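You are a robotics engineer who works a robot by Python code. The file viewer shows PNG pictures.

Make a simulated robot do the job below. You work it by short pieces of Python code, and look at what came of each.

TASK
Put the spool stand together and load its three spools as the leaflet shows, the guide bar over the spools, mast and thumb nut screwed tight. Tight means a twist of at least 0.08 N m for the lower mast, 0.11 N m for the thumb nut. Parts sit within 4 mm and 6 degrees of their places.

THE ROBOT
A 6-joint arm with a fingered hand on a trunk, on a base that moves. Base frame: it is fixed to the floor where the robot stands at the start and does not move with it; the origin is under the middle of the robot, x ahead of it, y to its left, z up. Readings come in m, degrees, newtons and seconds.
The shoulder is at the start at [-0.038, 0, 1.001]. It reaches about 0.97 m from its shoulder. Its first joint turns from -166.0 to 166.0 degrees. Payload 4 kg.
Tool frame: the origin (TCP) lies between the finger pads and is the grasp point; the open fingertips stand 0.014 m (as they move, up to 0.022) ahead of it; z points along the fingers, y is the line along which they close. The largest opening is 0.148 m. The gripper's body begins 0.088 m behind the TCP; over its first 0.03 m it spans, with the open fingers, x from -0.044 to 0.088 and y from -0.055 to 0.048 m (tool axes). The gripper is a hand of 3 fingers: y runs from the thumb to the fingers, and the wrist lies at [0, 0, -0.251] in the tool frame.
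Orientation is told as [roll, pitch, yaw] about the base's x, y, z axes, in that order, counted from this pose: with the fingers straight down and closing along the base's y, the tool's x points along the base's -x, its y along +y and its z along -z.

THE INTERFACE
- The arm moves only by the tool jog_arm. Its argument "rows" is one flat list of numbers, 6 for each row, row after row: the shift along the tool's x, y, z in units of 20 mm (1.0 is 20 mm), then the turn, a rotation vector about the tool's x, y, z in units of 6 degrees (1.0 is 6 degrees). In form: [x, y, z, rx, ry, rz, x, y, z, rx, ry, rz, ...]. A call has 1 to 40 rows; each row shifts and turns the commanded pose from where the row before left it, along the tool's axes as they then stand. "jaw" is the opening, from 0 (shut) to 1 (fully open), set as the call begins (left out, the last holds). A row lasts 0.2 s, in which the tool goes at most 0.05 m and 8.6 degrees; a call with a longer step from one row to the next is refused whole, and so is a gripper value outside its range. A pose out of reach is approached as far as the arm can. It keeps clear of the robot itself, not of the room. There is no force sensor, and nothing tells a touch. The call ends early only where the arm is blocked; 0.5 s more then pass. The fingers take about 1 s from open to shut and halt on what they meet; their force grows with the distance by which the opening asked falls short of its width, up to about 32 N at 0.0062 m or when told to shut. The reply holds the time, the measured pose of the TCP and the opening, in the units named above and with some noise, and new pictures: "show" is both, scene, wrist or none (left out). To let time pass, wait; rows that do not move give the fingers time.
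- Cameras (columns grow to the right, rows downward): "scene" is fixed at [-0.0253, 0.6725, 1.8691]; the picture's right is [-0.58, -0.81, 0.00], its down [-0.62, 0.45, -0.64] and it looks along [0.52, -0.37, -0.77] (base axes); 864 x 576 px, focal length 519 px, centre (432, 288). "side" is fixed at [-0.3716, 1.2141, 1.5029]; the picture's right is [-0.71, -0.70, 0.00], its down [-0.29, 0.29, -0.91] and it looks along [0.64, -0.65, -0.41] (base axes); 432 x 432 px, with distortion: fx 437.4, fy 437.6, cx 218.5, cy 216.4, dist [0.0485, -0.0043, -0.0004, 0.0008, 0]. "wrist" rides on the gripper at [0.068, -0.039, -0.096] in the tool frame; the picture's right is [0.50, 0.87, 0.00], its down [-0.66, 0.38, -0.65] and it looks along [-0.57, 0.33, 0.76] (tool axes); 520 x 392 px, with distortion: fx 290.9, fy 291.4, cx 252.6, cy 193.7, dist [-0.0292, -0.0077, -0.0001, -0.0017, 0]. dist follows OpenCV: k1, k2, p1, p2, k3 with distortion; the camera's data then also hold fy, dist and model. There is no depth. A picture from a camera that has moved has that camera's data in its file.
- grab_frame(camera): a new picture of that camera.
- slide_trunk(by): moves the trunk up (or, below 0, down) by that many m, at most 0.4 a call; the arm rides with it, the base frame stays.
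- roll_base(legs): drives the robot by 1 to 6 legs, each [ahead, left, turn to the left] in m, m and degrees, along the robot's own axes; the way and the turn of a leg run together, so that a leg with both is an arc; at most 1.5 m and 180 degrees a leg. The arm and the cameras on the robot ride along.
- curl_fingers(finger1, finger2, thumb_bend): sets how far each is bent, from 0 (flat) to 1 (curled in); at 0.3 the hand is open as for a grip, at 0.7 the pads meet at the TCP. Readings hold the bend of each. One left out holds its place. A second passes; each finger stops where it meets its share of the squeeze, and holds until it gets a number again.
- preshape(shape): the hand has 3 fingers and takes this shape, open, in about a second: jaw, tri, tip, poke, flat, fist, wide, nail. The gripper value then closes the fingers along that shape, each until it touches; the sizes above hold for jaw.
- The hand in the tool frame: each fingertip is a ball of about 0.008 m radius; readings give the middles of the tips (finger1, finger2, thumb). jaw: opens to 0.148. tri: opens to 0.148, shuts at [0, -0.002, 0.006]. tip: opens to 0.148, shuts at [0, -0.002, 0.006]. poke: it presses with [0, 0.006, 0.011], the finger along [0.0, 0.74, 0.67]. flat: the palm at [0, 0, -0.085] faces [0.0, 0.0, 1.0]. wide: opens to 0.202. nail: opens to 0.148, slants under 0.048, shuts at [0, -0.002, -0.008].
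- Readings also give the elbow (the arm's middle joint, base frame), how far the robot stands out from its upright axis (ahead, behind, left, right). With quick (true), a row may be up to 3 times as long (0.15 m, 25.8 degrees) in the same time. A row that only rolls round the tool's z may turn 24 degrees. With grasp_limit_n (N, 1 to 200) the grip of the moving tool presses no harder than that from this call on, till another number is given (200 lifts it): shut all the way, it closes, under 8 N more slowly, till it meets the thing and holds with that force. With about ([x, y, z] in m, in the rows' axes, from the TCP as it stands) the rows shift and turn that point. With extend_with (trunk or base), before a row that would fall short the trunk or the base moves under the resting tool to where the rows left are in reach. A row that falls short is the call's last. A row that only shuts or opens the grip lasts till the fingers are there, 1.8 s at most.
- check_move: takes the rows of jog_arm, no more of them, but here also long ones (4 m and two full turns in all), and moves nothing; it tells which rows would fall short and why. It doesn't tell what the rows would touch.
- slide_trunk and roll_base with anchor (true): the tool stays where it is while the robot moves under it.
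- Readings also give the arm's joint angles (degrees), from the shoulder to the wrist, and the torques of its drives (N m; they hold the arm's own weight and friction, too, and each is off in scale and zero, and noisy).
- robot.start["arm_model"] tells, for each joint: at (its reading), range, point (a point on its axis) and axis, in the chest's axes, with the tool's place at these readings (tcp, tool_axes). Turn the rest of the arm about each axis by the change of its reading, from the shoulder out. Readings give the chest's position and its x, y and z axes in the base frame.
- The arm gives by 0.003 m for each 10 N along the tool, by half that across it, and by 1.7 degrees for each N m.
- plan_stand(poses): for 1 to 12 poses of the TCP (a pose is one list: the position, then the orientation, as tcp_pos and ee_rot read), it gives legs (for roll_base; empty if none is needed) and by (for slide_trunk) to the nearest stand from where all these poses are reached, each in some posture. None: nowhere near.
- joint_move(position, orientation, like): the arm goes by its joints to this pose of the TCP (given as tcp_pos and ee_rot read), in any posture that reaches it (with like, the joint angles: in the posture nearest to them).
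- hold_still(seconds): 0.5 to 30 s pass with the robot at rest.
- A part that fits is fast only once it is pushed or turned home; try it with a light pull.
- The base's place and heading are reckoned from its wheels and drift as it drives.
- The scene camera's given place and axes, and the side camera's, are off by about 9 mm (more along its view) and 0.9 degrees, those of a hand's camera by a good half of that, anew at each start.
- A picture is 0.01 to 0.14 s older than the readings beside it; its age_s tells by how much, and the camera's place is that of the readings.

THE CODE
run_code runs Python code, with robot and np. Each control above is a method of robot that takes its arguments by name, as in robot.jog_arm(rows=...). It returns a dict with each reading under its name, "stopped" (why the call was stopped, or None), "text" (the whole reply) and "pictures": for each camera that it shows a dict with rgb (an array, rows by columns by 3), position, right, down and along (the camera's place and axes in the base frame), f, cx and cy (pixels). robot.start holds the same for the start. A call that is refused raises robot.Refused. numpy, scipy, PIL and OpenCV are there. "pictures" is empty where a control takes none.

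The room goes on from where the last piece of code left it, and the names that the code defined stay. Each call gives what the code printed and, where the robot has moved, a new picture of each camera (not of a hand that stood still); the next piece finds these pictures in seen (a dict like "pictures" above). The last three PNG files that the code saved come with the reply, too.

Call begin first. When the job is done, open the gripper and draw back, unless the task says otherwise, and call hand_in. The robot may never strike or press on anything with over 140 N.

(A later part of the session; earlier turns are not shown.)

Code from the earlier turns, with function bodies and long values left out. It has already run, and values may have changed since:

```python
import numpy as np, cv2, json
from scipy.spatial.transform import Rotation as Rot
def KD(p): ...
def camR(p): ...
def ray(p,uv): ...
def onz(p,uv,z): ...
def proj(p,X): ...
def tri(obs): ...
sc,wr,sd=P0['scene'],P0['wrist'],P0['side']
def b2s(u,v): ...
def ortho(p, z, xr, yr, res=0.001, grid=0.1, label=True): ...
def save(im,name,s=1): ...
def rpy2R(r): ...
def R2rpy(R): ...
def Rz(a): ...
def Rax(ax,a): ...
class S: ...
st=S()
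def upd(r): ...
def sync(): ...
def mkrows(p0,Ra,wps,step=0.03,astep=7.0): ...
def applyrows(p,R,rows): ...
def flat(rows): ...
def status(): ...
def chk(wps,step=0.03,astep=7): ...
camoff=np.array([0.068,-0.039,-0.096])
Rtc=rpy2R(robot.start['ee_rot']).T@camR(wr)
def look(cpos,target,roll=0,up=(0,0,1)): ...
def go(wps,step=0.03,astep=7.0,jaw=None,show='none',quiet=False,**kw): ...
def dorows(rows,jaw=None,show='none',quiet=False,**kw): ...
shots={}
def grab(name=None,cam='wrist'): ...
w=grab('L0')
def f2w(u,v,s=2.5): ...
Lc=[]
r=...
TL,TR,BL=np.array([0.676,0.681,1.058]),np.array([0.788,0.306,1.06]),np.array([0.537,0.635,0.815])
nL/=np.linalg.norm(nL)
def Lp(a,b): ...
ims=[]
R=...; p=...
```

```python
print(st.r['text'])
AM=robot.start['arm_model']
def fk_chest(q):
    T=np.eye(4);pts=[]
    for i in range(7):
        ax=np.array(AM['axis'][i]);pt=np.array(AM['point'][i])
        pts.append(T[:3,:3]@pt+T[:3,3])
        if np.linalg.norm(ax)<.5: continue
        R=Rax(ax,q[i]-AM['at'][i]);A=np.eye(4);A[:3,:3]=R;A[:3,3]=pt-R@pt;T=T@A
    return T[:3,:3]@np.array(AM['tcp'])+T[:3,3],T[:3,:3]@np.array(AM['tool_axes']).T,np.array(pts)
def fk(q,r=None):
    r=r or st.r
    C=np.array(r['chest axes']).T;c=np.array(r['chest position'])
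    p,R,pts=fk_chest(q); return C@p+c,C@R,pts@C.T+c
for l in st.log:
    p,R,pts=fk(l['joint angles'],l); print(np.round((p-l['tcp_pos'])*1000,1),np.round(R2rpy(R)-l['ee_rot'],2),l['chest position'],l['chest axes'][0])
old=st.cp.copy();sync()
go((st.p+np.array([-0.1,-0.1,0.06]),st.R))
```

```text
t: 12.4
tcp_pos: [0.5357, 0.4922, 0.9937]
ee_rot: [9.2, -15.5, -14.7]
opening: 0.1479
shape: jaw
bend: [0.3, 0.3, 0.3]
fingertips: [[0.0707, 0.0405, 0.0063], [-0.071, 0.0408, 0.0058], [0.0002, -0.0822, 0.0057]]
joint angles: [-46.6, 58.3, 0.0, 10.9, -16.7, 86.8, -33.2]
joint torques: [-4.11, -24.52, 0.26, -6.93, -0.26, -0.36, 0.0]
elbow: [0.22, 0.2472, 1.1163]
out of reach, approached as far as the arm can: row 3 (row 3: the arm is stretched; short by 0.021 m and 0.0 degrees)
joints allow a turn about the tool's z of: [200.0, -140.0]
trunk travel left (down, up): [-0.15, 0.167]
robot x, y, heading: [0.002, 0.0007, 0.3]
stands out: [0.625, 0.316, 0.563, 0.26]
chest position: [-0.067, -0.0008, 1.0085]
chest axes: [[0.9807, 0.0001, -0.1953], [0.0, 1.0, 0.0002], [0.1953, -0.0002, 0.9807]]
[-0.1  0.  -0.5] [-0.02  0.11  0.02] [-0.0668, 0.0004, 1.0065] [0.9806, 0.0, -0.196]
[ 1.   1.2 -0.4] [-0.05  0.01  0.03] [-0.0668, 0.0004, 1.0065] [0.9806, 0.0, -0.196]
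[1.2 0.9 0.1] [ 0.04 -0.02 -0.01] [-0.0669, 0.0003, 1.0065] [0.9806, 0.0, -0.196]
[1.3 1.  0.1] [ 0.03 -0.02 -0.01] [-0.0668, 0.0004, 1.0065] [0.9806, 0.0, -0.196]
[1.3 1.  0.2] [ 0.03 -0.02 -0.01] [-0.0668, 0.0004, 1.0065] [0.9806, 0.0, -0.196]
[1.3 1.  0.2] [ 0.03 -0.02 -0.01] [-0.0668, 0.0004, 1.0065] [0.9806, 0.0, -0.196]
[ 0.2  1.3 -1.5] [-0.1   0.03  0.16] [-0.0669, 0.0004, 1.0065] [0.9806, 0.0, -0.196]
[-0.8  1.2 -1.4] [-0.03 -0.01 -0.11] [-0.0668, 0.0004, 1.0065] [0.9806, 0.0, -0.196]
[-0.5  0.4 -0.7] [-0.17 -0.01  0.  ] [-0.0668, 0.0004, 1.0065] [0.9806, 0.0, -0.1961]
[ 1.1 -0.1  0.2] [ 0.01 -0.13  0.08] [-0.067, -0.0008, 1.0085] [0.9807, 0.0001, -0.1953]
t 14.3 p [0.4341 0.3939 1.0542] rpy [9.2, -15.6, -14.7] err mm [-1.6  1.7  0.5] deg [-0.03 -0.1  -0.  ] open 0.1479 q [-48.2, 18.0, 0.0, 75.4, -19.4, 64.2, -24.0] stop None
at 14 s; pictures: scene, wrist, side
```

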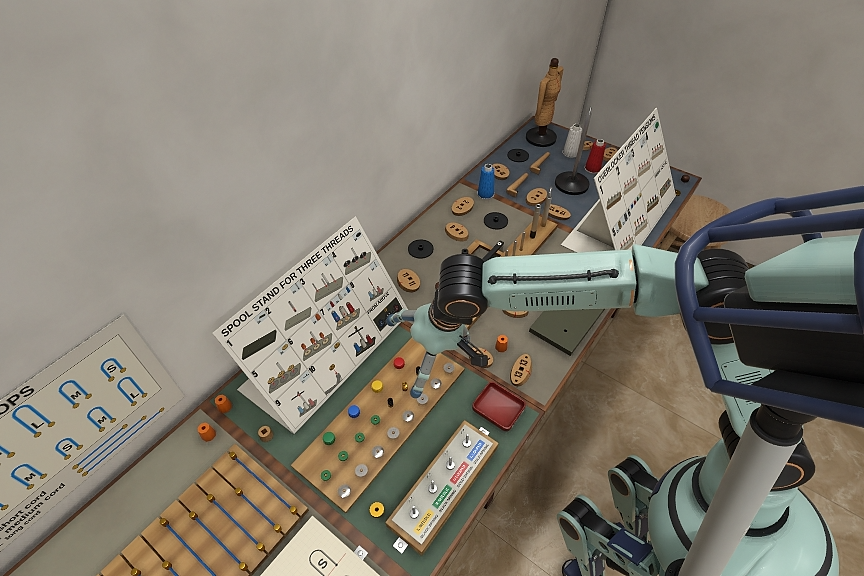

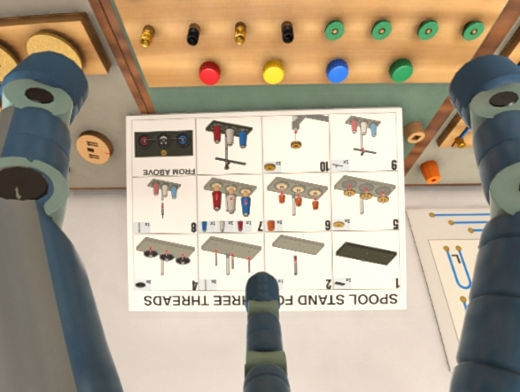

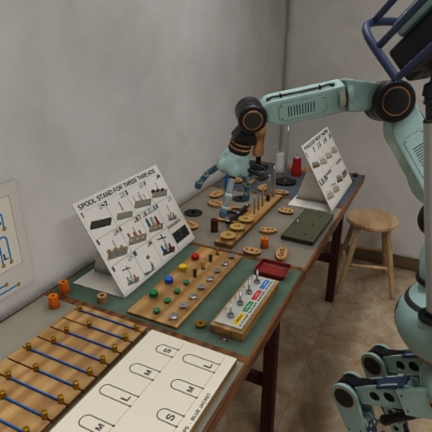

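```python
def dorows(rows,jaw=None,show='none',quiet=False,**kw):
    for i in range(0,len(rows),40):
        ch=rows[i:i+40]
        a=dict(rows=flat(ch),show=show,**kw)
        if jaw is not None: a['jaw']=jaw
        r=upd(robot.jog_arm(**a))
        st.cp,st.cR=applyrows(st.cp,st.cR,ch)
        st.log[-1]['cp']=st.cp.copy();st.log[-1]['cR']=st.cR.copy()
        if r['stopped'] or 'out of reach' in r['text'] or 'short' in r['text']:
            print('STOPPED:',r['text']); status(); sync(); raise RuntimeError('stopped')
    if not quiet: status()
    return r
def grab(name=None,cam='wrist',n=1):
    r=robot.grab_frame(camera=cam); p=r['pictures'][cam]
    if n>1:
        acc=p['rgb'].astype(float)
        for i in range(n-1): acc+=robot.grab_frame(camera=cam)['pictures'][cam]['rgb']
        p['rgb']=(acc/n+.5).astype('u1')
    p['tp']=st.p.copy();p['tR']=st.R.copy();p['cp']=st.cp.copy();p['cR']=st.cR.copy();p['rd']=st.log[-1]
    if name: shots[name]=p
    return p
def D(yaw): return rpy2R([0,0,yaw])
def ik(p,R,q0=None,r=None):
    from scipy.optimize import least_squares
    q0=np.array(st.q if q0 is None else q0,float); idx=[0,1,3,4,5,6]
    def f(x):
        q=np.zeros(7);q[idx]=x;pp,RR,_=fk(q,r)
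        return np.r_[(pp-p)*100,Rot.from_matrix(RR@R.T).as_rotvec()*20]
    s=least_squares(f,q0[idx]);q=np.zeros(7);q[idx]=s.x
    return q,np.linalg.norm(s.fun)
for y in [-120,-60,0,60,120]:
    print(y,ik(np.array([0.42,-0.1,1.0]),D(y),[15,0,0,100,0,70,-100+y]))
```

```text
-120 (array([  14.0808,    4.3717,    0.    ,   97.6305,    2.9665,   67.0588, -344.9826]), np.float64(5.465812832523781e-10))
-60 (array([ 14.0807,   4.3797,   0.    ,  97.6192,   2.9694,  67.0628, -44.9835]), np.float64(1.7016587934268694e-12))
0 (array([  14.074 ,    4.3835,    0.    ,   97.6135,    2.9688,   67.0672, -104.9766]), np.float64(2.1002143316232867e-09))
60 (array([  14.0675,    4.3793,    0.    ,   97.619 ,    2.9653,   67.0675, -164.9689]), np.float64(4.977334243362052e-10))
120 (array([ 14.0676,   4.3713,   0.    ,  97.6303,   2.9624,  67.0635, 135.0319]), np.float64(1.3371123236637722e-12))
at 14 s; pictures: none, as the robot has not moved
```

```python
cal=[]
def calshot(p,R):
    go((np.array(p,float),R),quiet=True,astep=8,step=0.04)
    x=grab('c%d'%len(cal),n=2);cal.append(x);return x
go((np.array([0.40,0.1,1.08]),D(0)))
for p,y in [((0.40,0.0,1.05),0),((0.36,-0.12,1.02),30),((0.38,-0.12,0.96),0),((0.38,-0.08,0.95),-30),((0.42,-0.03,0.98),-70),((0.45,-0.03,0.96),-110),((0.48,-0.05,1.0),-150),((0.48,-0.1,1.0),-190),((0.44,-0.12,0.97),-230),((0.42,-0.12,0.99),-265)]:
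    calshot(p,D(y));status()
def mosaic(ims,nc):
    ims=list(ims)
    while len(ims)%nc: ims.append(np.zeros_like(ims[0]))
    return np.vstack([np.hstack(ims[i:i+nc]) for i in range(0,len(ims),nc)])
save(mosaic([c['rgb'] for c in cal],3),'a.png')
```

```text
t 16.8 p [0.3985 0.1007 1.079 ] rpy [0.2, -0.2, 0.0] err mm [-1.5  0.7 -1. ] deg [ 0.2 -0.2  0. ] open 0.1479 q [-15.4, -1.2, 0.0, 92.1, -2.9, 78.0, -74.4] stop None
t 17.9 p [0.3989 0.0025 1.048 ] rpy [0.1, -0.2, 0.0] err mm [-1.1  2.5 -2. ] deg [ 0.1 -0.2  0. ] open 0.1479 q [-0.1, -2.6, 0.0, 98.5, 0.1, 72.6, -89.9] stop None
t 19.2 p [ 0.3586 -0.1183  1.0187] rpy [0.2, -0.1, 30.1] err mm [-1.4  1.7 -1.3] deg [0.22 0.01 0.1 ] open 0.1479 q [19.7, -4.0, 0.0, 106.1, 4.4, 67.4, -141.0] stop None
t 20.4 p [ 0.3788 -0.1183  0.9601] rpy [-0.4, -0.1, -0.3] err mm [-1.2  1.7  0.1] deg [-0.4 -0.1 -0.3] open 0.1479 q [17.6, 1.7, 0.0, 109.1, 3.7, 58.3, -109.0] stop None
t 21.6 p [ 0.379  -0.0773  0.95  ] rpy [-0.3, -0.3, -30.1] err mm [-1.   2.7 -0. ] deg [-0.41 -0.11 -0.1 ] open 0.1479 q [11.7, 0.8, 0.0, 111.5, 2.4, 56.5, -72.7] stop None
t 23.2 p [ 0.4191 -0.0278  0.9791] rpy [0.2, -0.2, -70.0] err mm [-0.9  2.2 -0.9] deg [-0.12 -0.26  0.  ] open 0.1479 q [3.9, 3.5, 0.0, 102.4, 0.7, 62.6, -24.2] stop None
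t 24.6 p [ 0.45   -0.0274  0.9591] rpy [-0.2, 0.0, -110.1] err mm [ 0.   2.6 -0.9] deg [ 0.07  0.19 -0.1 ] open 0.1479 q [3.7, 9.0, 0.0, 97.8, 0.8, 62.0, 16.2] stop None
t 26.0 p [ 0.4792 -0.0493  1.0004] rpy [0.1, 0.1, -150.0] err mm [-0.8  0.7  0.4] deg [-0.04 -0.14 -0.  ] open 0.1479 q [6.1, 11.6, 0.0, 86.8, 1.2, 70.2, 53.7] stop None
t 27.4 p [ 0.4792 -0.0994  1.0003] rpy [-0.1, 0.4, 169.7] err mm [-0.8  0.6  0.3] deg [ 0.03 -0.41 -0.3 ] open 0.1479 q [12.2, 12.8, 0.0, 85.4, 2.6, 70.5, 87.5] stop None
t 28.8 p [ 0.4396 -0.1185  0.9684] rpy [-0.3, 0.3, 129.7] err mm [-0.4  1.5 -1.6] deg [-0.04 -0.42 -0.3 ] open 0.1479 q [15.7, 9.1, 0.0, 96.6, 3.5, 63.2, 123.4] stop None
t 30.3 p [ 0.4189 -0.1191  0.9903] rpy [-0.3, 0.1, 95.0] err mm [-1.1  0.9  0.3] deg [-0.07 -0.31  0.  ] open 0.1479 q [16.5, 5.4, 0.0, 98.5, 3.7, 65.1, 157.2] stop None
at 30 s; pictures: scene, wrist, side, a.png
```

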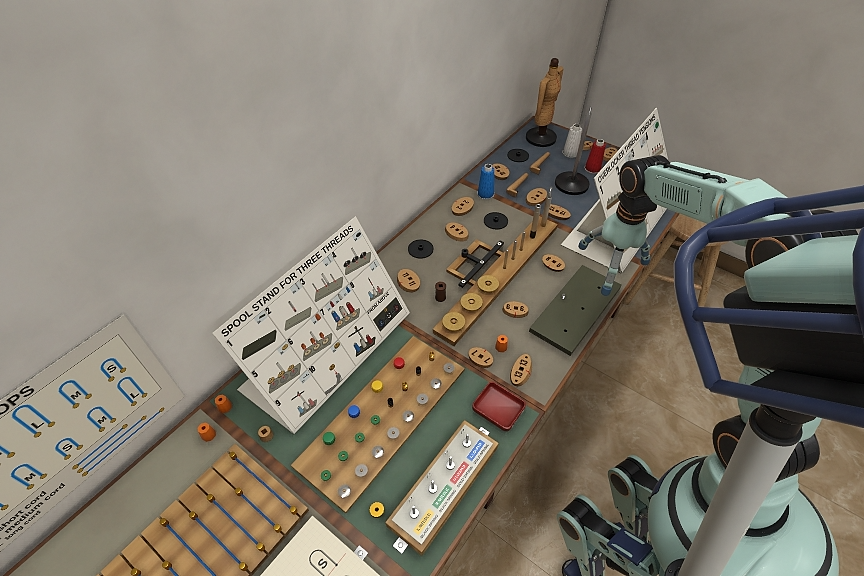

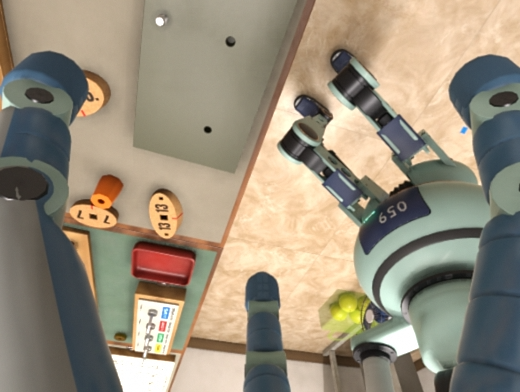

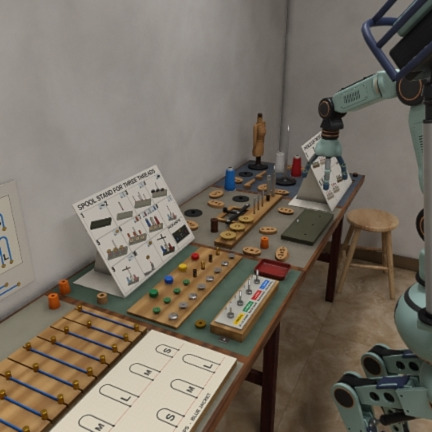

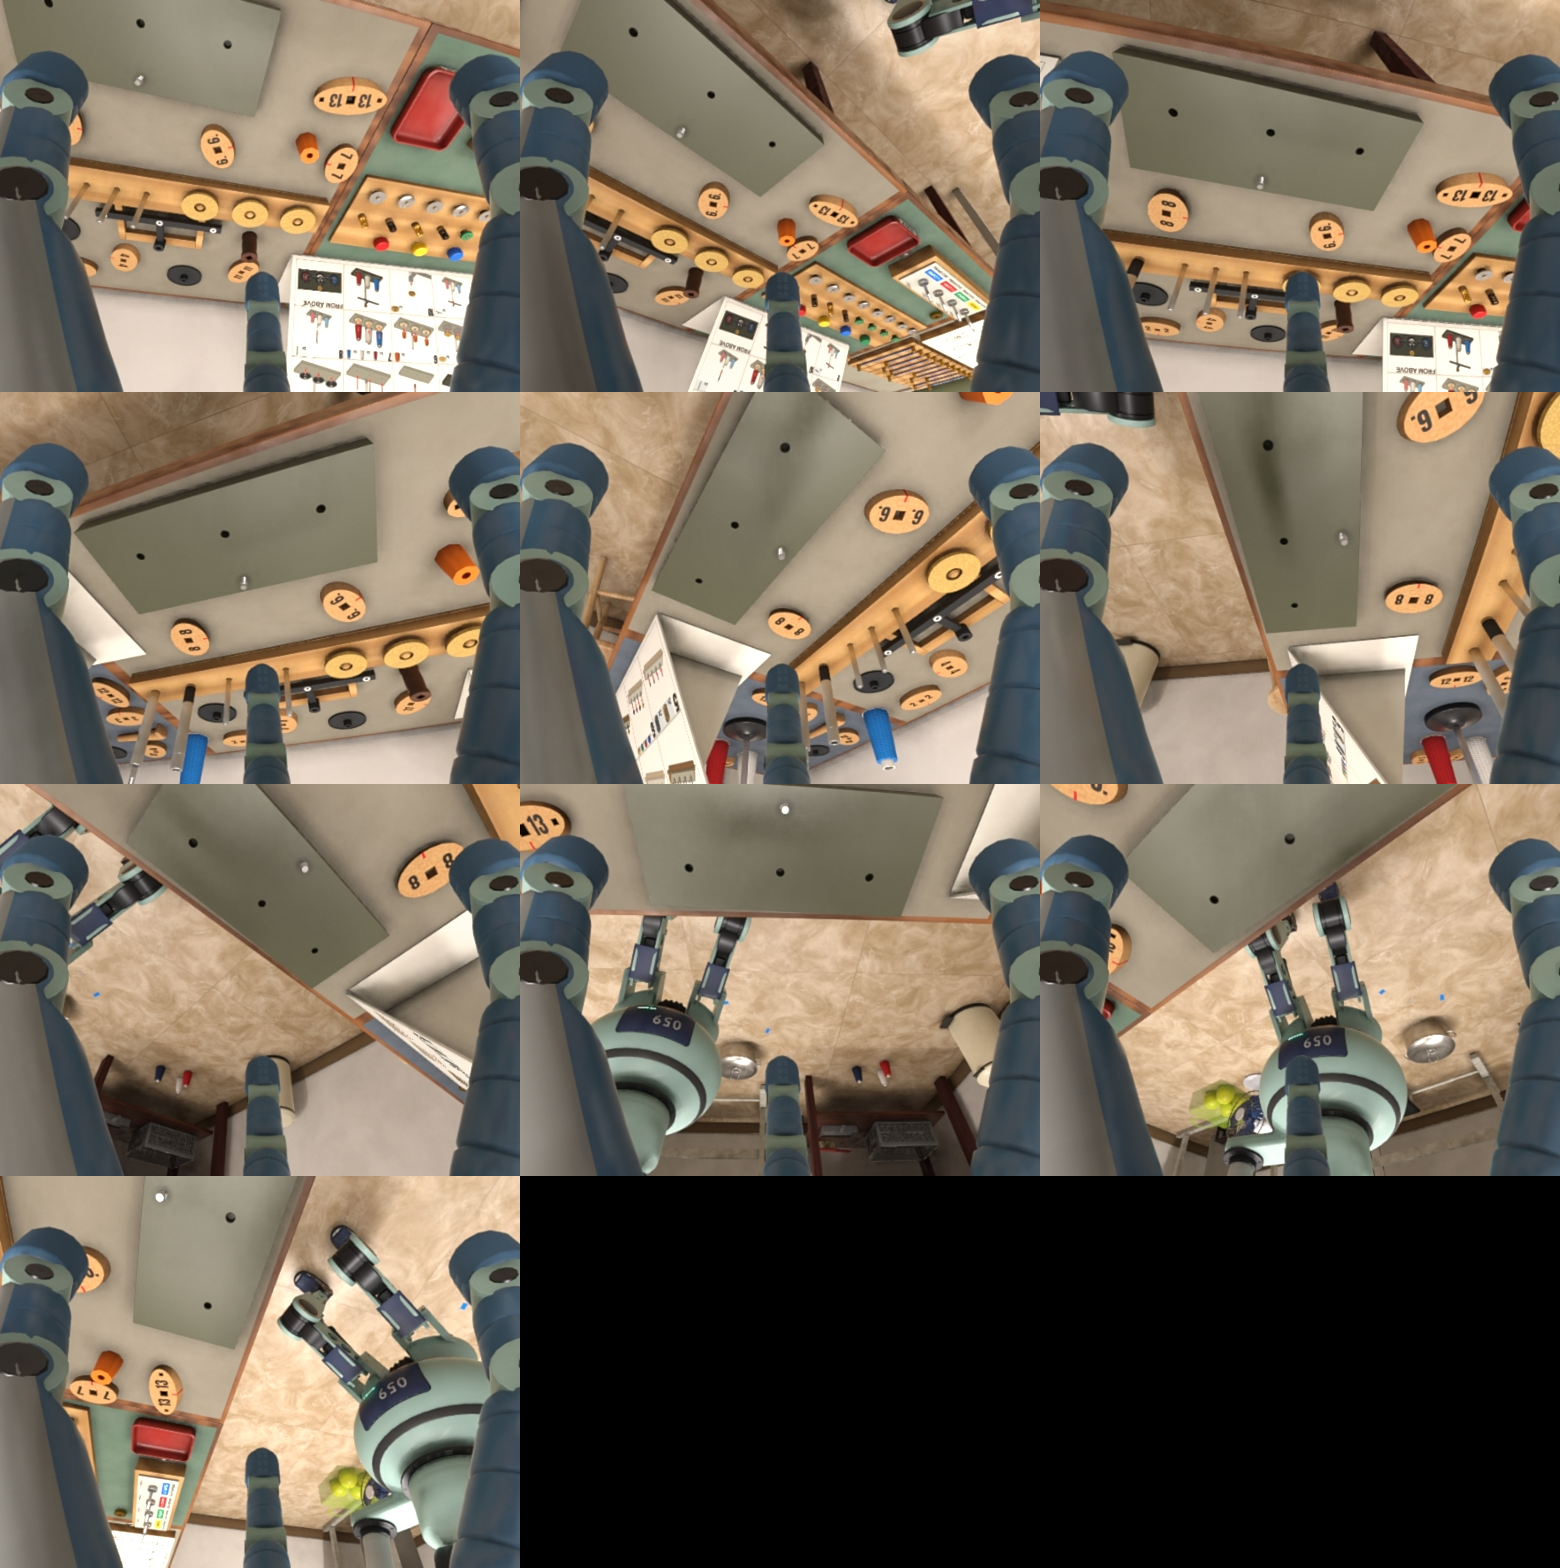

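```python
for p,R in [((0.42,-0.08,0.90),D(-230)),((0.42,-0.10,0.89),D(-190)),((0.43,-0.08,0.88),D(-140)),((0.42,-0.08,0.88),D(-90)),((0.41,-0.1,0.88),D(-40)),((0.41,-0.1,0.87),D(0)),((0.40,-0.08,0.88),D(50)),
            ((0.40,-0.1,0.95),Rax([-0.5,0.87,0],25)@D(0)),((0.45,-0.05,0.98),Rax([-0.5,0.87,0],20)@D(-10)),((0.33,-0.12,0.92),Rax([-0.5,0.87,0],-15)@D(-10)),((0.38,-0.1,0.93),Rax([0.87,0.5,0],20)@D(-10)),((0.38,-0.1,0.93),Rax([0.87,0.5,0],-15)@D(-10))]:
    calshot(p,R)
status()
save(mosaic([c['rgb'] for c in cal[10:]],3),'a.png')
for c in cal:
    pf,Rf,_=fk(c['rd']['joint angles'],c['rd'])
    Rc=camR(c)@Rtc.T; pc=c['position']-Rc@camoff
    rv=lambda R:np.round(np.degrees(Rot.from_matrix(R@c['cR'].T).as_rotvec()),2)
    print(np.round((c['tp']-c['cp'])*1e3,1),np.round((pf-c['cp'])*1e3,1),np.round((pc-c['cp'])*1e3,1),rv(c['tR']),rv(Rf),rv(Rc))
```

```text
t 48.6 p [ 0.3789 -0.0993  0.9281] rpy [-11.5, -9.9, -9.2] err mm [-1.1  0.7 -1.9] deg [ 0.06 -0.36 -0.15] open 0.1479 q [7.1, -2.1, 0.0, 121.0, -16.1, 41.6, -75.3] stop None
[-1.1  2.5 -2. ] [-1.8  1.5 -2.3] [-1.1  0.4  1.2] [ 0.1 -0.2  0. ] [ 0.11 -0.21 -0.04] [ 0.13 -0.34  0.11]
[-1.4  1.7 -1.3] [-1.1  1.  -2.6] [ 0.3  1.  -0.2] [0.22 0.01 0.1 ] [ 0.29 -0.01 -0.05] [ 0.12 -0.01 -0.04]
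[-1.2  1.7  0.1] [-1.2  2.4 -2.5] [-0.2  1.1  1. ] [-0.4 -0.1 -0.3] [-0.29 -0.09 -0.22] [-0.33 -0.16 -0.26]
[-1.   2.7 -0. ] [-0.8  2.5 -0.8] [-0.2  1.4  2. ] [-0.41 -0.11 -0.1 ] [-0.3  -0.1  -0.11] [-0.29 -0.18 -0.1 ]
[-0.9  2.2 -0.9] [-1.   2.  -2.5] [-1.6  2.1  0.7] [-0.12 -0.26  0.  ] [-0.15 -0.22  0.05] [-0.18 -0.22  0.05]
[ 0.   2.6 -0.9] [-0.9  1.9 -2. ] [-0.   0.1  0.9] [ 0.07  0.19 -0.1 ] [-0.01  0.07 -0.21] [-0.03  0.04 -0.12]
[-0.8  0.7  0.4] [-0.9  1.  -1. ] [-0.7 -0.2  1.9] [-0.04 -0.14 -0.  ] [-0.07 -0.16 -0.09] [-0.11 -0.05 -0.01]
[-0.8  0.6  0.3] [-1.2  1.5 -2.1] [-0.4  1.4  1. ] [ 0.03 -0.41 -0.3 ] [ 0.03 -0.28 -0.33] [ 0.05 -0.36 -0.17]
[-0.4  1.5 -1.6] [-1.7  1.2 -2.9] [-0.1  0.1 -0.8] [-0.04 -0.42 -0.3 ] [ 0.02 -0.28 -0.38] [ 0.04 -0.32 -0.31]
[-1.1  0.9  0.3] [-1.1  1.9 -2.5] [-0.4  0.7  1.3] [-0.07 -0.31  0.  ] [ 0.11 -0.25  0.05] [ 0.07 -0.34  0.03]
[0.2 2.5 0.1] [-0.   1.1 -1.6] [-0.4  1.2  0.7] [-0.06  0.08 -0.1 ] [-0.11 -0.   -0.07] [-0.02  0.15 -0.09]
[-1.5  1.6 -0.2] [-1.6  1.4 -2.1] [-0.5  0.3  1.2] [-0.03 -0.2   0.  ] [-0.06 -0.14  0.02] [-0.02 -0.14  0.11]
[-0.2  1.6  0.6] [-0.6  1.8 -1.6] [-0.8  0.4  2. ] [-0.15 -0.13  0.2 ] [-0.11 -0.09  0.05] [-0.19 -0.13  0.08]
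[0.7 1.6 0.1] [-1.   1.8 -1.5] [-1.2  1.6  0.4] [ 0.1 -0.4 -0.2] [ 0.11 -0.36 -0.2 ] [ 0.03 -0.43 -0.12]
[-0.9  2.2 -0.2] [-0.9  2.1 -2.1] [ 0.7 -0.1  0.6] [ 0.09 -0.21  0.1 ] [ 0.22 -0.23  0.12] [ 0.19 -0.23  0.17]
[-1.7  1.8 -0. ] [-0.9  1.9 -1.2] [1.3 0.8 1.7] [-0.1 -0.2 -0. ] [-0.05 -0.04 -0.07] [ 0.03 -0.14  0.05]
[-0.1  1.8  0.1] [-0.9  2.4 -1.8] [-0.1  0.9  0.5] [-0.12 -0.29  0.1 ] [-0.04 -0.14  0.11] [-0.08 -0.21  0.19]
[-0.6  1.8 -0.8] [-1.2  2.3 -1.7] [-0.2  1.5  0.2] [-0.04 -0.49 -0.4 ] [-0.01 -0.45 -0.38] [ 0.1 -0.4 -0.4]
[ 0.1  1.3 -1.3] [-0.2  2.1 -3.3] [ 0.6  2.3 -0.6] [-0.25  0.04 -0.27] [-0.32  0.04 -0.3 ] [-0.16 -0.01 -0.26]
[-1.7  1.3 -0.8] [-1.1  1.8 -2.7] [-1.7  1.3  1.2] [ 0.08 -0.37 -0.29] [ 0.07 -0.36 -0.33] [ 0.07 -0.39 -0.31]
[-0.3  0.9 -0.8] [-0.6  0.8 -1.9] [-0.   1.4  0.8] [-0.01 -0.07 -0.14] [-0.17 -0.22 -0.24] [-0.15 -0.27 -0.16]
[-1.1  0.7 -1.9] [-1.   0.9 -2.1] [1.1 0.9 1. ] [ 0.06 -0.36 -0.15] [-0.03 -0.38 -0.22] [-0.1  -0.32 -0.14]
at 49 s; pictures: scene, wrist, side, a.png
```

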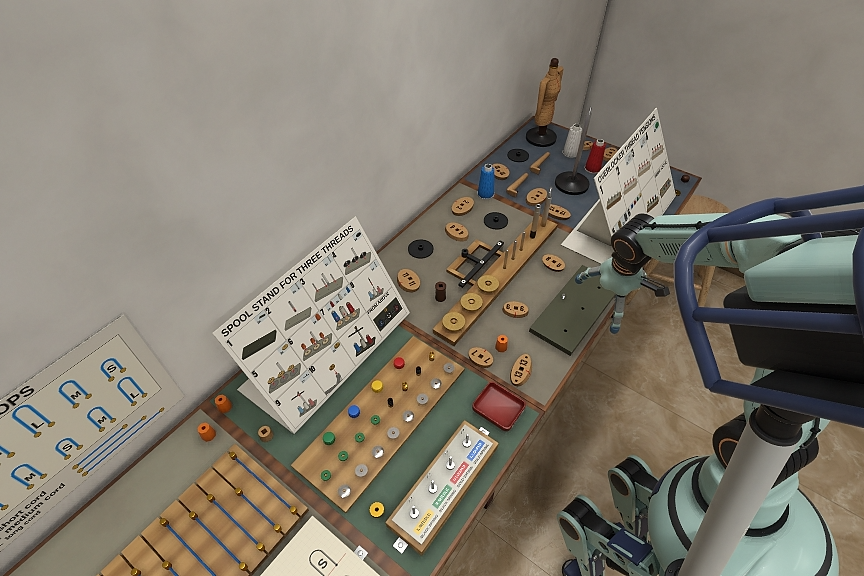

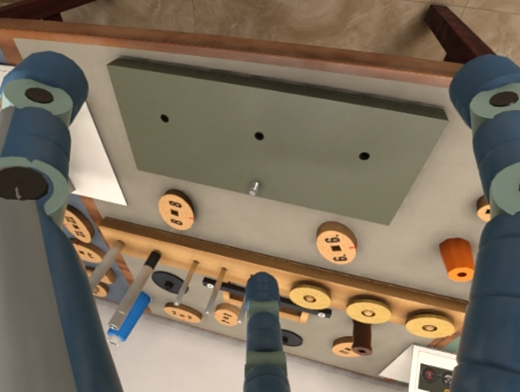

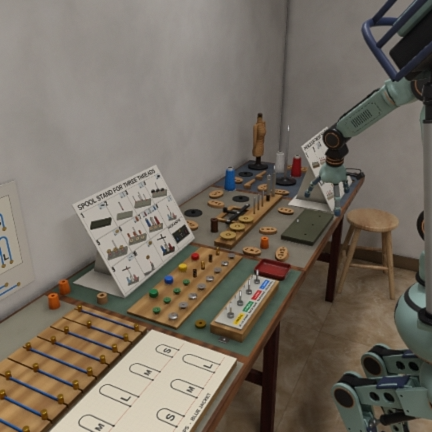

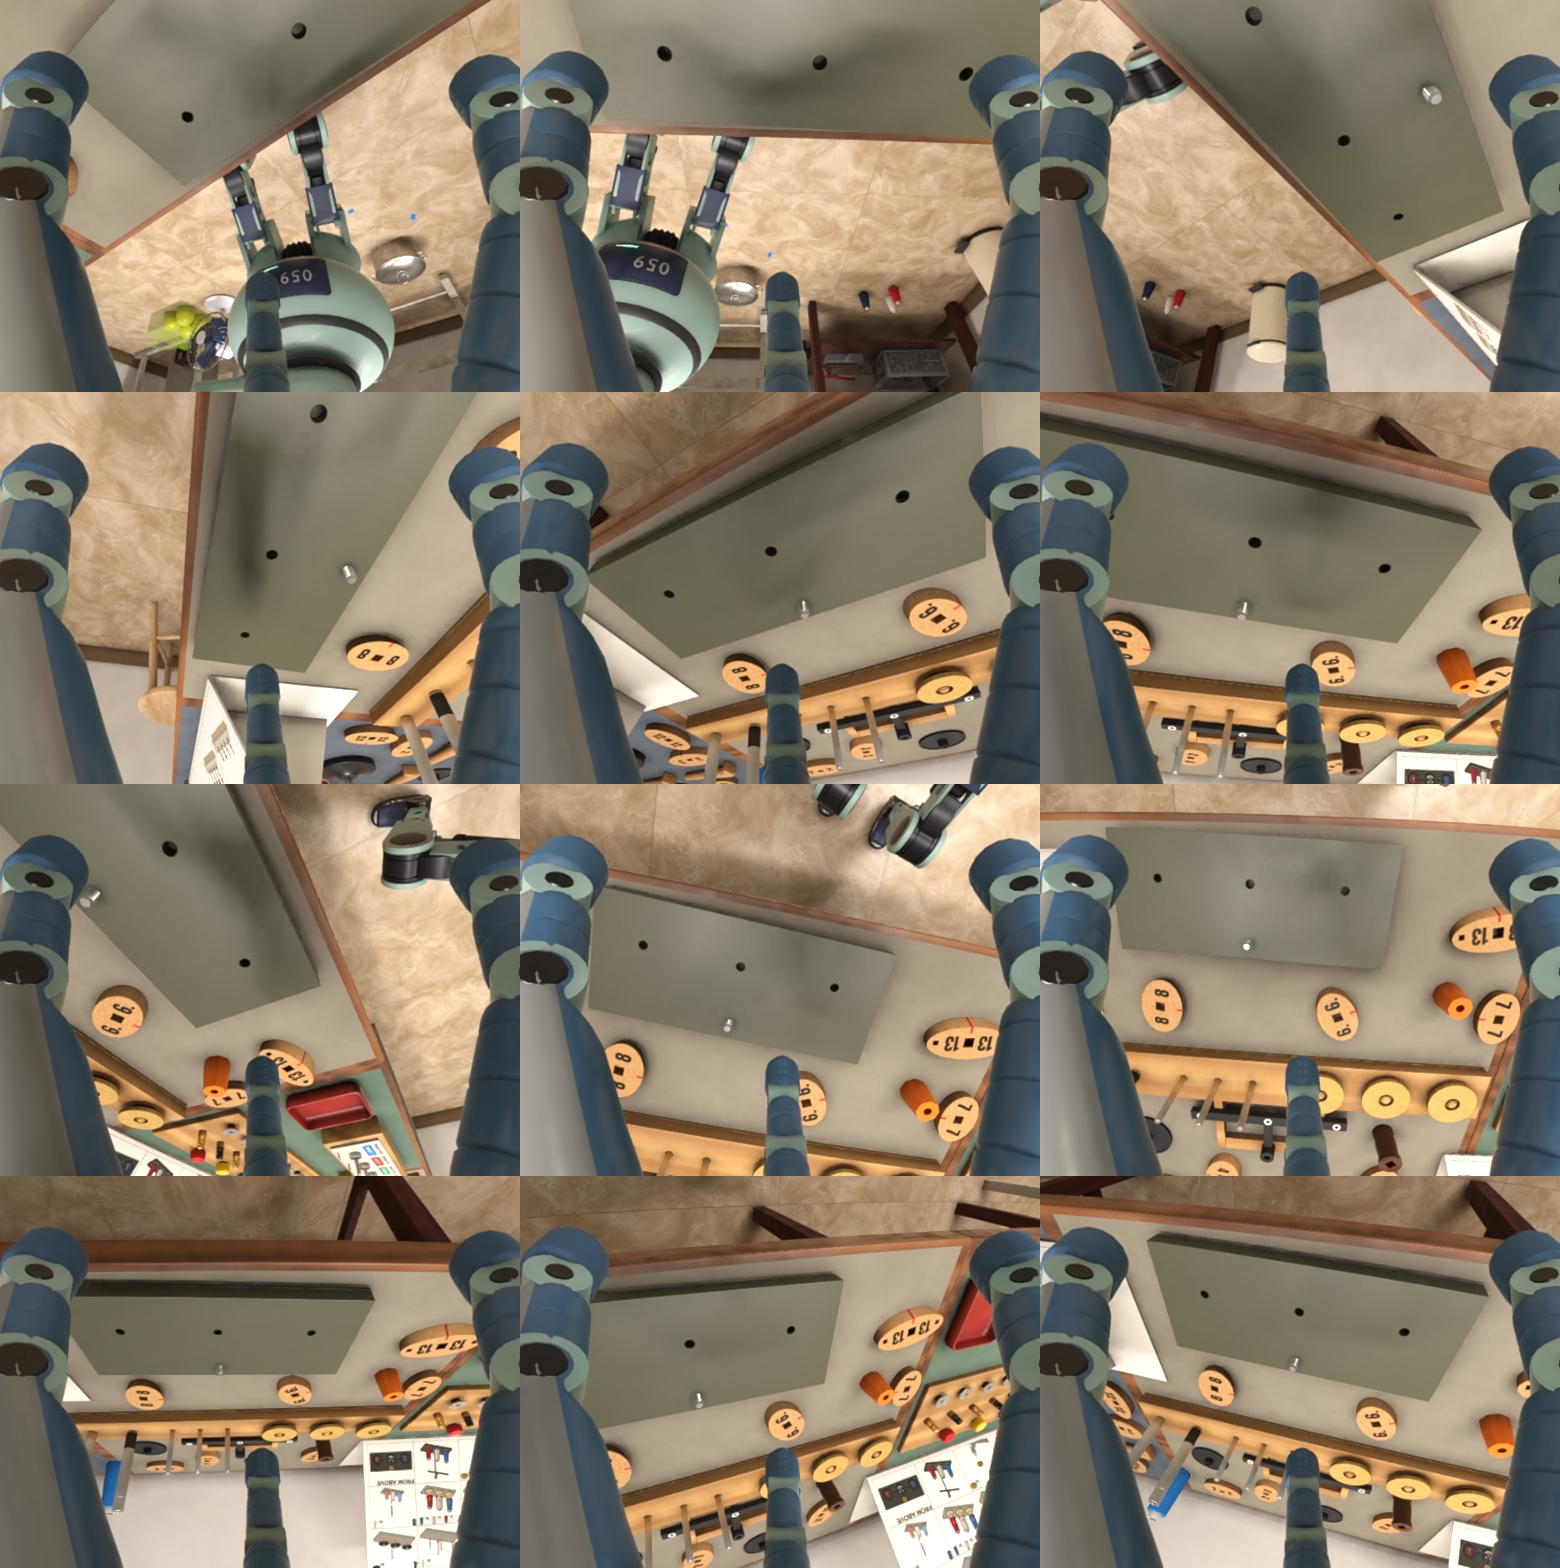

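```python
from scipy.optimize import least_squares
from scipy import ndimage as ndi
def rv_(R): return Rot.from_matrix(R).as_rotvec()
def mR(v): return Rot.from_rotvec(v).as_matrix()
allc=cal+[shots[k] for k in ('L1','L2','L3')]
Rtc_n=Rot.from_matrix([c['tR'].T@camR(c) for c in allc]).mean().as_matrix()
camoff_n=np.mean([c['tR'].T@(c['position']-c['tp']) for c in allc],0)
fkb=np.mean([c['tR'].T@(fk(c['rd']['joint angles'],c['rd'])[0]-c['tp']) for c in cal],0)
fkR=Rot.from_matrix([c['tR'].T@fk(c['rd']['joint angles'],c['rd'])[1] for c in cal]).mean().as_matrix()
print(camoff_n,fkb,np.degrees(rv_(fkR)))
def fused(c):
    pf,Rf,_=fk(c['rd']['joint angles'],c['rd']);Rf=Rf@fkR.T
    Rs=[c['tR'],Rf]
    c0=c.get('raw',c)
    Rs.append(camR(c0)@Rtc_n.T)
    R=Rot.from_matrix(Rs).mean().as_matrix()
    return (c['tp']+(pf-R@fkb)+(c0['position']-R@camoff_n))/3,R
for c in cal: c['fp'],c['fR']=fused(c)
print(np.std([c['tp']-c['fp'] for c in cal],0)*1e3,np.std([c['cp']-c['fp'] for c in cal],0)*1e3)
HE=dict(R=Rtc_n.copy(),t=camoff_n.copy())
def cam_of(c,p=None,R=None,he=None):
    he=he or HE
    p=c['fp'] if p is None else p; R=c['fR'] if R is None else R
    Rc=R@he['R']; d=dict(c); d['raw']=c.get('raw',{k:c[k] for k in('position','right','down','along')})
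    d.update(position=p+R@he['t'],right=Rc[:,0],down=Rc[:,1],along=Rc[:,2]); return d
def patch(c,X,half=0.012,res=0.0002,grid=0):
    return ortho(c,X[2],(X[0]-half,X[0]+half),(X[1]-half,X[1]+half),res,grid,False)
H={'hL':np.array([0.397,-0.032,0.82]),'hM':np.array([0.419,-0.115,0.82]),'hR':np.array([0.44,-0.198,0.82])}
# first rough solution by hand-picked pixels
obs={'hL':[(0,(227,44)),(2,(319.5,151)),(3,(321,117)),(4,(265,55)),(6,(193,59)),(7,(168.5,84)),(9,(207.5,129.5))],
     'hM':[(0,(140,23)),(2,(230,132)),(3,(225,142)),(4,(215,132.5)),(6,(262,119.5)),(7,(260,88.5)),(9,(230,41))],
     'hR':[(2,(133,112)),(3,(140.5,164)),(4,(179,188.5)),(6,(314.5,166.5)),(7,(349,93))]}
for k,o in obs.items():
    H[k],e=tri([(cam_of(cal[i]),uv) for i,uv in o]);print(k,H[k],e*1e3)
save(mosaic([patch(cam_of(c),H[k]) for c in cal for k in H],12),'a.png')
```

```text
[ 0.0676 -0.0393 -0.0972] [-0.0001 -0.      0.0015] [-0.0226 -0.0168  0.0304]
[0.4427 0.4874 0.4144] [0.4163 0.4568 0.5844]
hL [ 0.421  -0.0215  0.798 ] [3.3704 5.5143 6.0777 5.1413 7.012  6.3422 6.7596]
hM [ 0.4488 -0.1117  0.7971] [3.6734 5.4506 5.8894 4.757  6.67   6.4791 7.0345]
hR [ 0.4779 -0.201   0.7977] [5.3524 3.9632 2.7085 4.7712 6.4769]
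Traceback (most recent call last):
  File "code12", line 36, in <module>
    save(mosaic([patch(cam_of(c),H[k]) for c in cal for k in H],12),'a.png')
         ~~~~~~^^^^^^^^^^^^^^^^^^^^^^^^^^^^^^^^^^^^^^^^^^^^^^^^^^^^
  File "code10", line 12, in mosaic
    return np.vstack([np.hstack(ims[i:i+nc]) for i in range(0,len(ims),nc)])
           ~~~~~~~~~^^^^^^^^^^^^^^^^^^^^^^^^^^^^^^^^^^^^^^^^^^^^^^^^^^^^^^^^
ValueError: all the input array dimensions except for the concatenation axis must match exactly, but along dimension 1, the array at index 0 has size 1444 and the array at index 5 has size 1442
at 49 s; pictures: none, as the robot has not moved
```

```python
def ortho(p,z,xr,yr,res=0.001,grid=0.1,label=True):
    nx=int(round((xr[1]-xr[0])/res))+1;ny=int(round((yr[1]-yr[0])/res))+1
    xs=xr[1]-np.arange(nx)*res; ys=yr[1]-np.arange(ny)*res
    X,Y=np.meshgrid(xs,ys,indexing='ij')
    im=sample(p,np.stack([X,Y,np.full_like(X,z)],-1))
    if grid:
        ov=im.copy()
        for gx in np.arange(np.ceil(xr[0]/grid),np.floor(xr[1]/grid)+1)*grid:
            r=int(round((xr[1]-gx)/res)); cv2.line(ov,(0,r),(im.shape[1],r),(0,255,255),1)
            if label: cv2.putText(im,'%.3g'%gx,(2,r-2),0,0.45,(255,255,0),1);cv2.putText(ov,'%.3g'%gx,(2,r-2),0,0.45,(255,255,0),1)
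        for gy in np.arange(np.ceil(yr[0]/grid),np.floor(yr[1]/grid)+1)*grid:
            c=int(round((yr[1]-gy)/res)); cv2.line(ov,(c,0),(c,im.shape[0]),(0,255,255),1)
            if label: cv2.putText(im,'%.3g'%gy,(c+2,14),0,0.45,(255,255,0),1);cv2.putText(ov,'%.3g'%gy,(c+2,14),0,0.45,(255,255,0),1)
        im=cv2.addWeighted(im,0.7,ov,0.3,0)
    return im
def projN(p,Pw):
    Xc=(Pw-p['position'])@camR(p); K,d=KD(p)
    x=Xc[...,0]/Xc[...,2];y=Xc[...,1]/Xc[...,2];r2=x*x+y*y
    rad=1+d[0]*r2+d[1]*r2*r2
    xd=x*rad+2*d[2]*x*y+d[3]*(r2+2*x*x); yd=y*rad+d[2]*(r2+2*y*y)+2*d[3]*x*y
    u=K[0,0]*xd+K[0,2];v=K[1,1]*yd+K[1,2]
    bad=(Xc[...,2]<=0)|(r2>2.0);u=np.where(bad,-1000,u)
    return np.stack([u,v],-1)
def sample(p,Pw):
    uv=projN(p,Pw).astype('f4')
    return cv2.remap(np.ascontiguousarray(p['rgb']),uv[...,0].copy(),uv[...,1].copy(),cv2.INTER_CUBIC)
def BA(views,obs,pts,free_pose=True,sp=0.0003,sr=0.04,spx=0.25,cxy=False):
    keys=list(obs);nv=len(views)
    x0=np.r_[np.zeros(8),np.concatenate([pts[k] for k in keys]),np.zeros(6*nv if free_pose else 0)]
    def unpack(x):
        he=dict(R=Rtc_n@mR(x[:3]),t=camoff_n+x[3:6]);P={k:x[8+3*i:11+3*i] for i,k in enumerate(keys)}
        dp=x[8+3*len(keys):].reshape(-1,6) if free_pose else np.zeros((nv,6))
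        cs=[cam_of(c,c['fp']+d[:3],mR(d[3:])@c['fR'],he) for c,d in zip(views,dp)]
        for c in cs: c['cx']=252.6+x[6];c['cy']=193.7+x[7]
        return he,P,dp,cs
    byv={}
    for k in keys:
        for i,uv in obs[k]: byv.setdefault(i,[]).append((k,uv))
    def f(x):
        he,P,dp,cs=unpack(x);r=[]
        for i,l in byv.items():
            r.append(((projN(cs[i],np.array([P[k] for k,_ in l]))-np.array([uv for _,uv in l]))/spx).ravel())
        r.append(x[:3]/np.radians(0.6));r.append(x[3:6]/0.005);r.append(x[6:8]/(2 if cxy else 0.001))
        if free_pose: r.append((dp[:,:3]/sp).ravel());r.append((dp[:,3:]/np.radians(sr)).ravel())
        return np.concatenate(r)
    s=least_squares(f,x0,loss='soft_l1',f_scale=1.5,x_scale='jac',max_nfev=40)
    he,P,dp,cs=unpack(s.x);n=sum(len(v) for v in obs.values())*2
    cov=np.linalg.inv(s.jac.T@s.jac)
    print('rot',np.degrees(s.x[:3]),'t mm',s.x[3:6]*1e3,'c',s.x[6:8],'rms px',np.sqrt(np.mean(s.fun[:n]**2))*spx,'sd',np.degrees(np.sqrt(np.diag(cov)[:3])),np.sqrt(np.diag(cov)[3:6])*1e3,'dp',dp[:,:3].std()*1e3,np.degrees(dp[:,3:].std()))
    return he,P,cs
HE,H,cs=BA(cal,obs,H,free_pose=False,spx=1);print(H)
save(mosaic([patch(cam_of(c),H[k]) for c in cal for k in H],12),'a.png')
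save(np.hstack([ortho(cam_of(cal[i]),0.795,(0.3,0.8),(-0.35,0.3),0.0008,0.05) for i in (18,3)]),'b.png')
```

```text
rot [-0.1441 -0.1427 -0.0079] t mm [-4.6773 -3.8753  0.2043] c [ 0. -0.] rms px 0.38374150430162757 sd [0.4311 0.4469 0.3092] [2.4319 2.3653 4.9999] dp 0.0 0.0
{'hL': array([ 0.4214, -0.0241,  0.8063]), 'hM': array([ 0.4478, -0.112 ,  0.8059]), 'hR': array([ 0.4738, -0.1996,  0.8057])}
at 49 s; pictures: a.png, b.png
```

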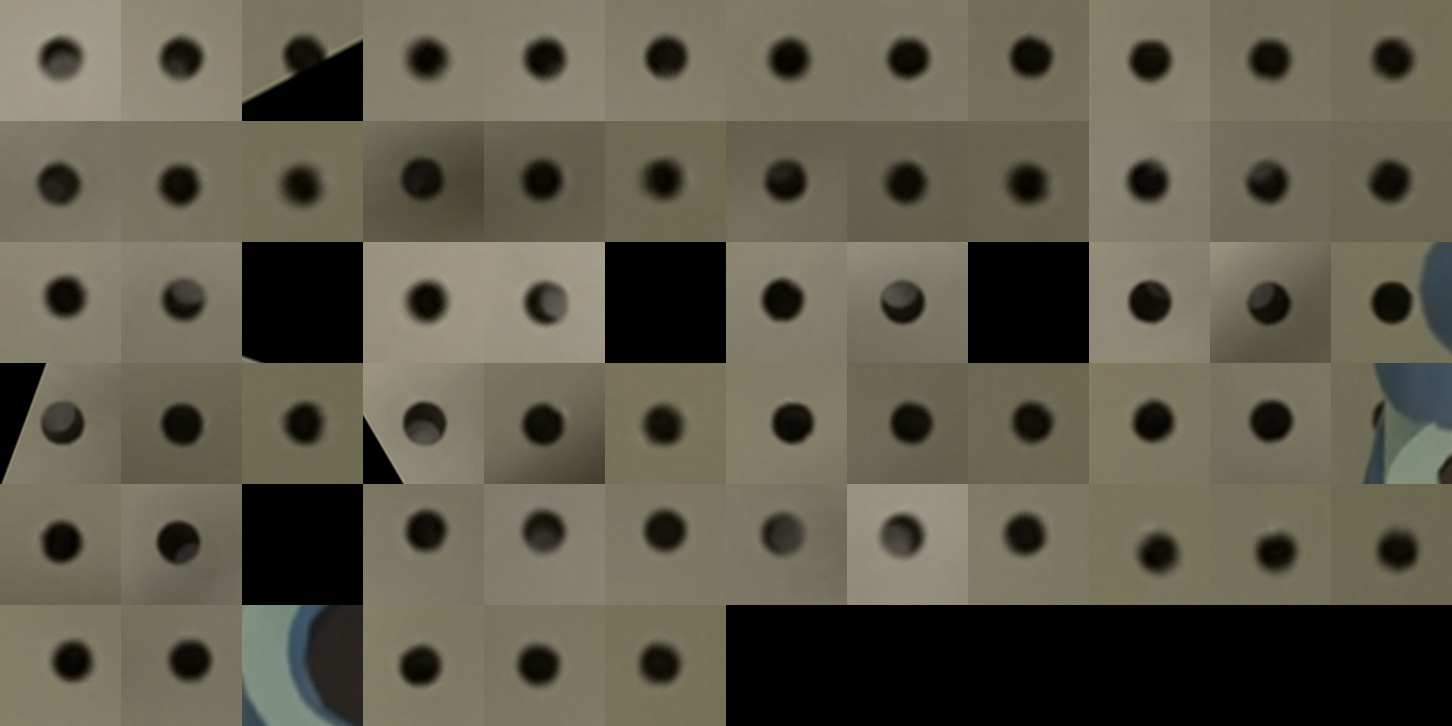

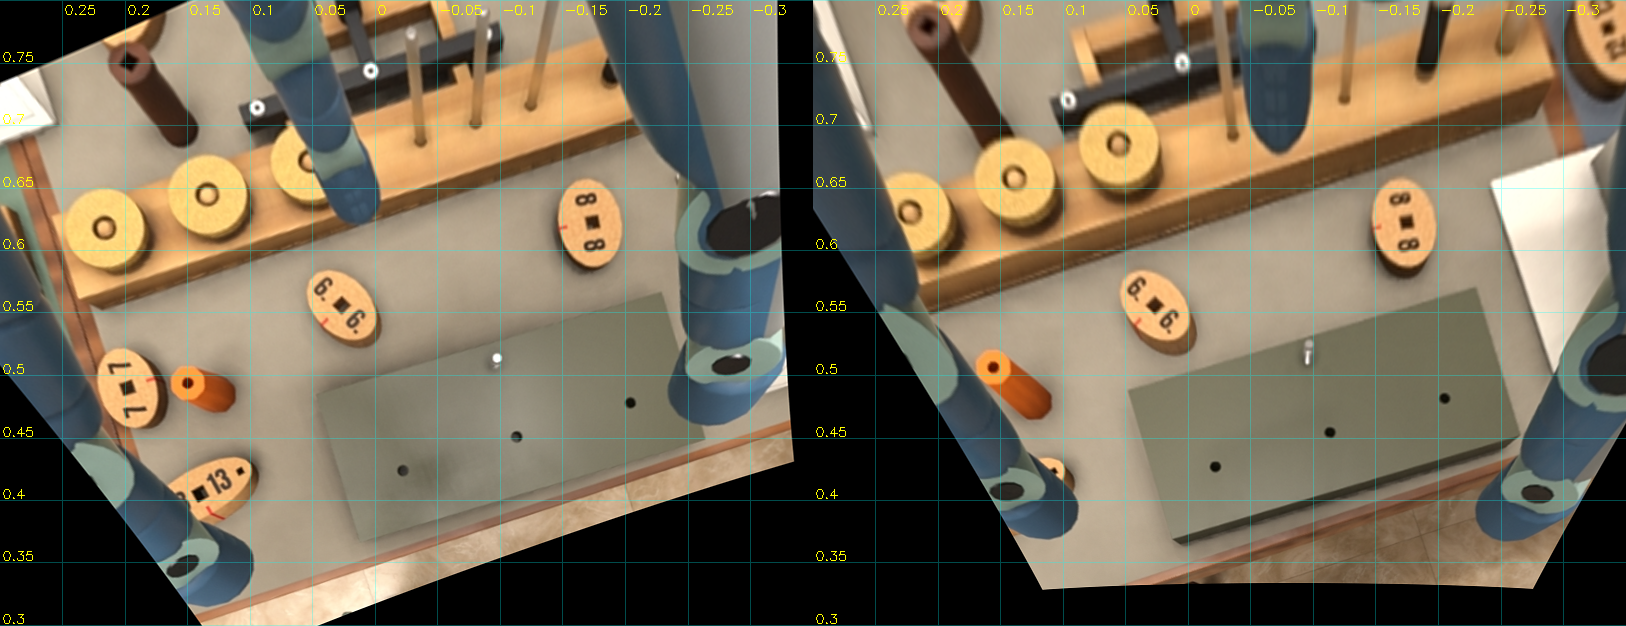

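```python
def fingermask():
    m=np.zeros((392,520),'u1')
    cv2.fillPoly(m,[np.array([(0,70),(20,52),(55,46),(85,58),(95,90),(80,130),(78,200),(70,225),(100,280),(128,392),(0,392)]),np.array([(520,52),(480,48),(452,62),(442,90),(462,135),(466,200),(476,215),(455,290),(445,392),(520,392)]),np.array([(240,285),(250,267),(275,267),(284,285),(294,392),(240,392)])],1)
    m[:4]=1;m[-4:]=1;m[:,:4]=1;m[:,-4:]=1
    return m
FM=fingermask()
def vis(c,X,r=0.005,mask=None):
    mask=FM if mask is None else mask
    th=np.linspace(0,2*np.pi,12,endpoint=False)
    uv=projN(c,X+r*np.c_[np.cos(th),np.sin(th),0*th])
    if (uv<0).any() or (uv[:,0]>518).any() or (uv[:,1]>390).any(): return False
    return not mask[uv[:,1].round().astype(int),uv[:,0].round().astype(int)].any()
def gray(im): return im.astype(float).mean(-1)
def circfit(c,X,r0,dr,sign=1,feat=gray,n=48,it=2,fixr=False,ang=None,ret=False):
    # edge where feat rises outward (sign=1) on plane z=X[2]
    X=np.array(X,float).copy()
    th=np.linspace(0,2*np.pi,n,endpoint=False) if ang is None else np.radians(np.linspace(ang[0],ang[1],n))
    e=np.c_[np.cos(th),np.sin(th),0*th]
    for _ in range(it):
        rr=np.linspace(max(r0-dr,0),r0+dr,61)
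        g=feat(sample(c,X+rr[None,:,None]*e[:,None,:]))
        sg=max(1,0.0003/(rr[1]-rr[0]))
        dg=ndi.gaussian_filter1d(g,sg,axis=1,order=1,mode='nearest')*sign
        k=dg.argmax(1);wt=dg.max(1).clip(1e-6)
        kk=k.clip(1,59);i=np.arange(n);a,b,cc=dg[i,kk-1],dg[i,kk],dg[i,kk+1]
        off=np.clip(0.5*(a-cc)/np.where(abs(a-2*b+cc)<1e-9,1e-9,a-2*b+cc),-1,1)
        re=rr[0]+(kk+off)*(rr[1]-rr[0]);pts=X[:2]+re[:,None]*e[:,:2]
        wt=np.minimum(wt/np.median(wt),1)
        s=least_squares(lambda x:wt*(np.linalg.norm(pts-x[:2],axis=1)-(r0 if fixr else x[2]))*1e3,[X[0],X[1],r0],loss='cauchy',f_scale=0.2)
        X[:2]=s.x[:2]
        if not fixr: r0=s.x[2]
    return X,r0,np.median(abs(s.fun))
def darkc(c,X,r=0.0085,res=0.0002):
    X=np.array(X,float).copy()
    for _ in range(4):
        im=gray(patch(c,X,r,res));n=im.shape[0];yy,xx=np.mgrid[:n,:n]-(n-1)/2
        m=(yy**2+xx**2)<=(n/2)**2
        t=(np.percentile(im[m],85)+np.percentile(im[m],10))/2
        lab,nl=ndi.label((im<t)&m)
        if nl==0: return None
        k=np.argmax(np.bincount(lab.ravel())[1:])+1;w=lab==k
        X[0]-=yy[w].mean()*res;X[1]-=xx[w].mean()*res
    return X
pts=dict(H);pts.update(d6=np.array([0.556,0.027,0.798]),d8=np.array([0.622,-0.174,0.798]),d7=np.array([0.490,0.198,0.798]),d13=np.array([0.405,0.140,0.798]))
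for rnd in range(2):
    obs={k:[] for k in pts}
    for i,c in enumerate(cal):
        cc=cam_of(c)
        for k,X in pts.items():
            if not vis(cc,X,0.007): continue
            if k[0]=='h':
                Y,r,e=circfit(cc,X,0.0043,0.003)
                if e>0.2: continue
                if rnd: print(round(r*1e3,2),end=' ')
            else:
                if ray(cc,proj(cc,X))[1][2]>-0.6: continue
                Y=darkc(cc,X)
                if Y is None or np.linalg.norm(Y-X)>0.004: continue
            obs[k].append((i,proj(cc,Y)))
    print({k:len(v) for k,v in obs.items()})
    HE,pts,cs=BA(cal,obs,pts,spx=0.2)
    print(pts)
_=BA(cal,obs,pts,spx=0.2,cxy=True)
print(np.linalg.norm(pts['hL']-pts['hM']),np.linalg.norm(pts['hR']-pts['hM']))
```

```text
{'hL': 21, 'hM': 22, 'hR': 14, 'd6': 8, 'd8': 5, 'd7': 2, 'd13': 4}
rot [-0.284  -0.0611 -0.1257] t mm [-3.7536 -4.2696  5.3404] c [ 0. -0.] rms px 0.07403087129885784 sd [0.0564 0.0716 0.0944] [0.2947 0.2586 0.6483] dp 0.21923212553799587 0.011263397195383744
{'hL': array([ 0.4216, -0.024 ,  0.8001]), 'hM': array([ 0.4481, -0.112 ,  0.8002]), 'hR': array([ 0.4745, -0.1998,  0.8002]), 'd6': array([0.5533, 0.0262, 0.7925]), 'd8': array([ 0.6195, -0.1732,  0.7927]), 'd7': array([0.4868, 0.1954, 0.7934]), 'd13': array([0.4031, 0.138 , 0.7924])}
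4.26 4.16 3.88 4.04 4.09 3.9 4.02 4.1 4.08 4.03 3.98 4.17 3.96 3.96 4.17 3.91 3.81 4.13 3.97 3.84 3.98 4.14 4.06 4.0 4.23 3.92 4.31 4.14 4.37 4.24 4.27 4.12 4.03 4.36 4.09 3.89 4.11 4.09 3.97 4.05 4.19 4.05 4.3 4.04 4.2 4.11 4.28 4.32 4.04 3.87 3.82 3.88 3.93 4.1 4.01 4.04 3.98 {'hL': 21, 'hM': 22, 'hR': 14, 'd6': 9, 'd8': 6, 'd7': 5, 'd13': 5}
rot [-0.303  -0.0783 -0.0971] t mm [-3.688  -4.2638  5.3916] c [-0. -0.] rms px 0.07244520637113201 sd [0.0529 0.0672 0.0889] [0.2852 0.2396 0.6484] dp 0.2265385941987827 0.011411477391545502
{'hL': array([ 0.4216, -0.024 ,  0.8002]), 'hM': array([ 0.4481, -0.112 ,  0.8002]), 'hR': array([ 0.4744, -0.1999,  0.8003]), 'd6': array([0.5533, 0.0261, 0.7926]), 'd8': array([ 0.6194, -0.1733,  0.7928]), 'd7': array([0.4872, 0.196 , 0.7924]), 'd13': array([0.4033, 0.138 , 0.7924])}
rot [-0.2182 -0.0828 -0.1161] t mm [-3.6659 -4.3752  5.412 ] c [-0.1649 -0.535 ] rms px 0.07095382378426277 sd [0.0984 0.0836 0.09  ] [0.2856 0.28   0.6517] dp 0.22364206755704832 0.011686180033682866
0.0918338329818195 0.09174022298644473
at 49 s; pictures: none, as the robot has not moved
```

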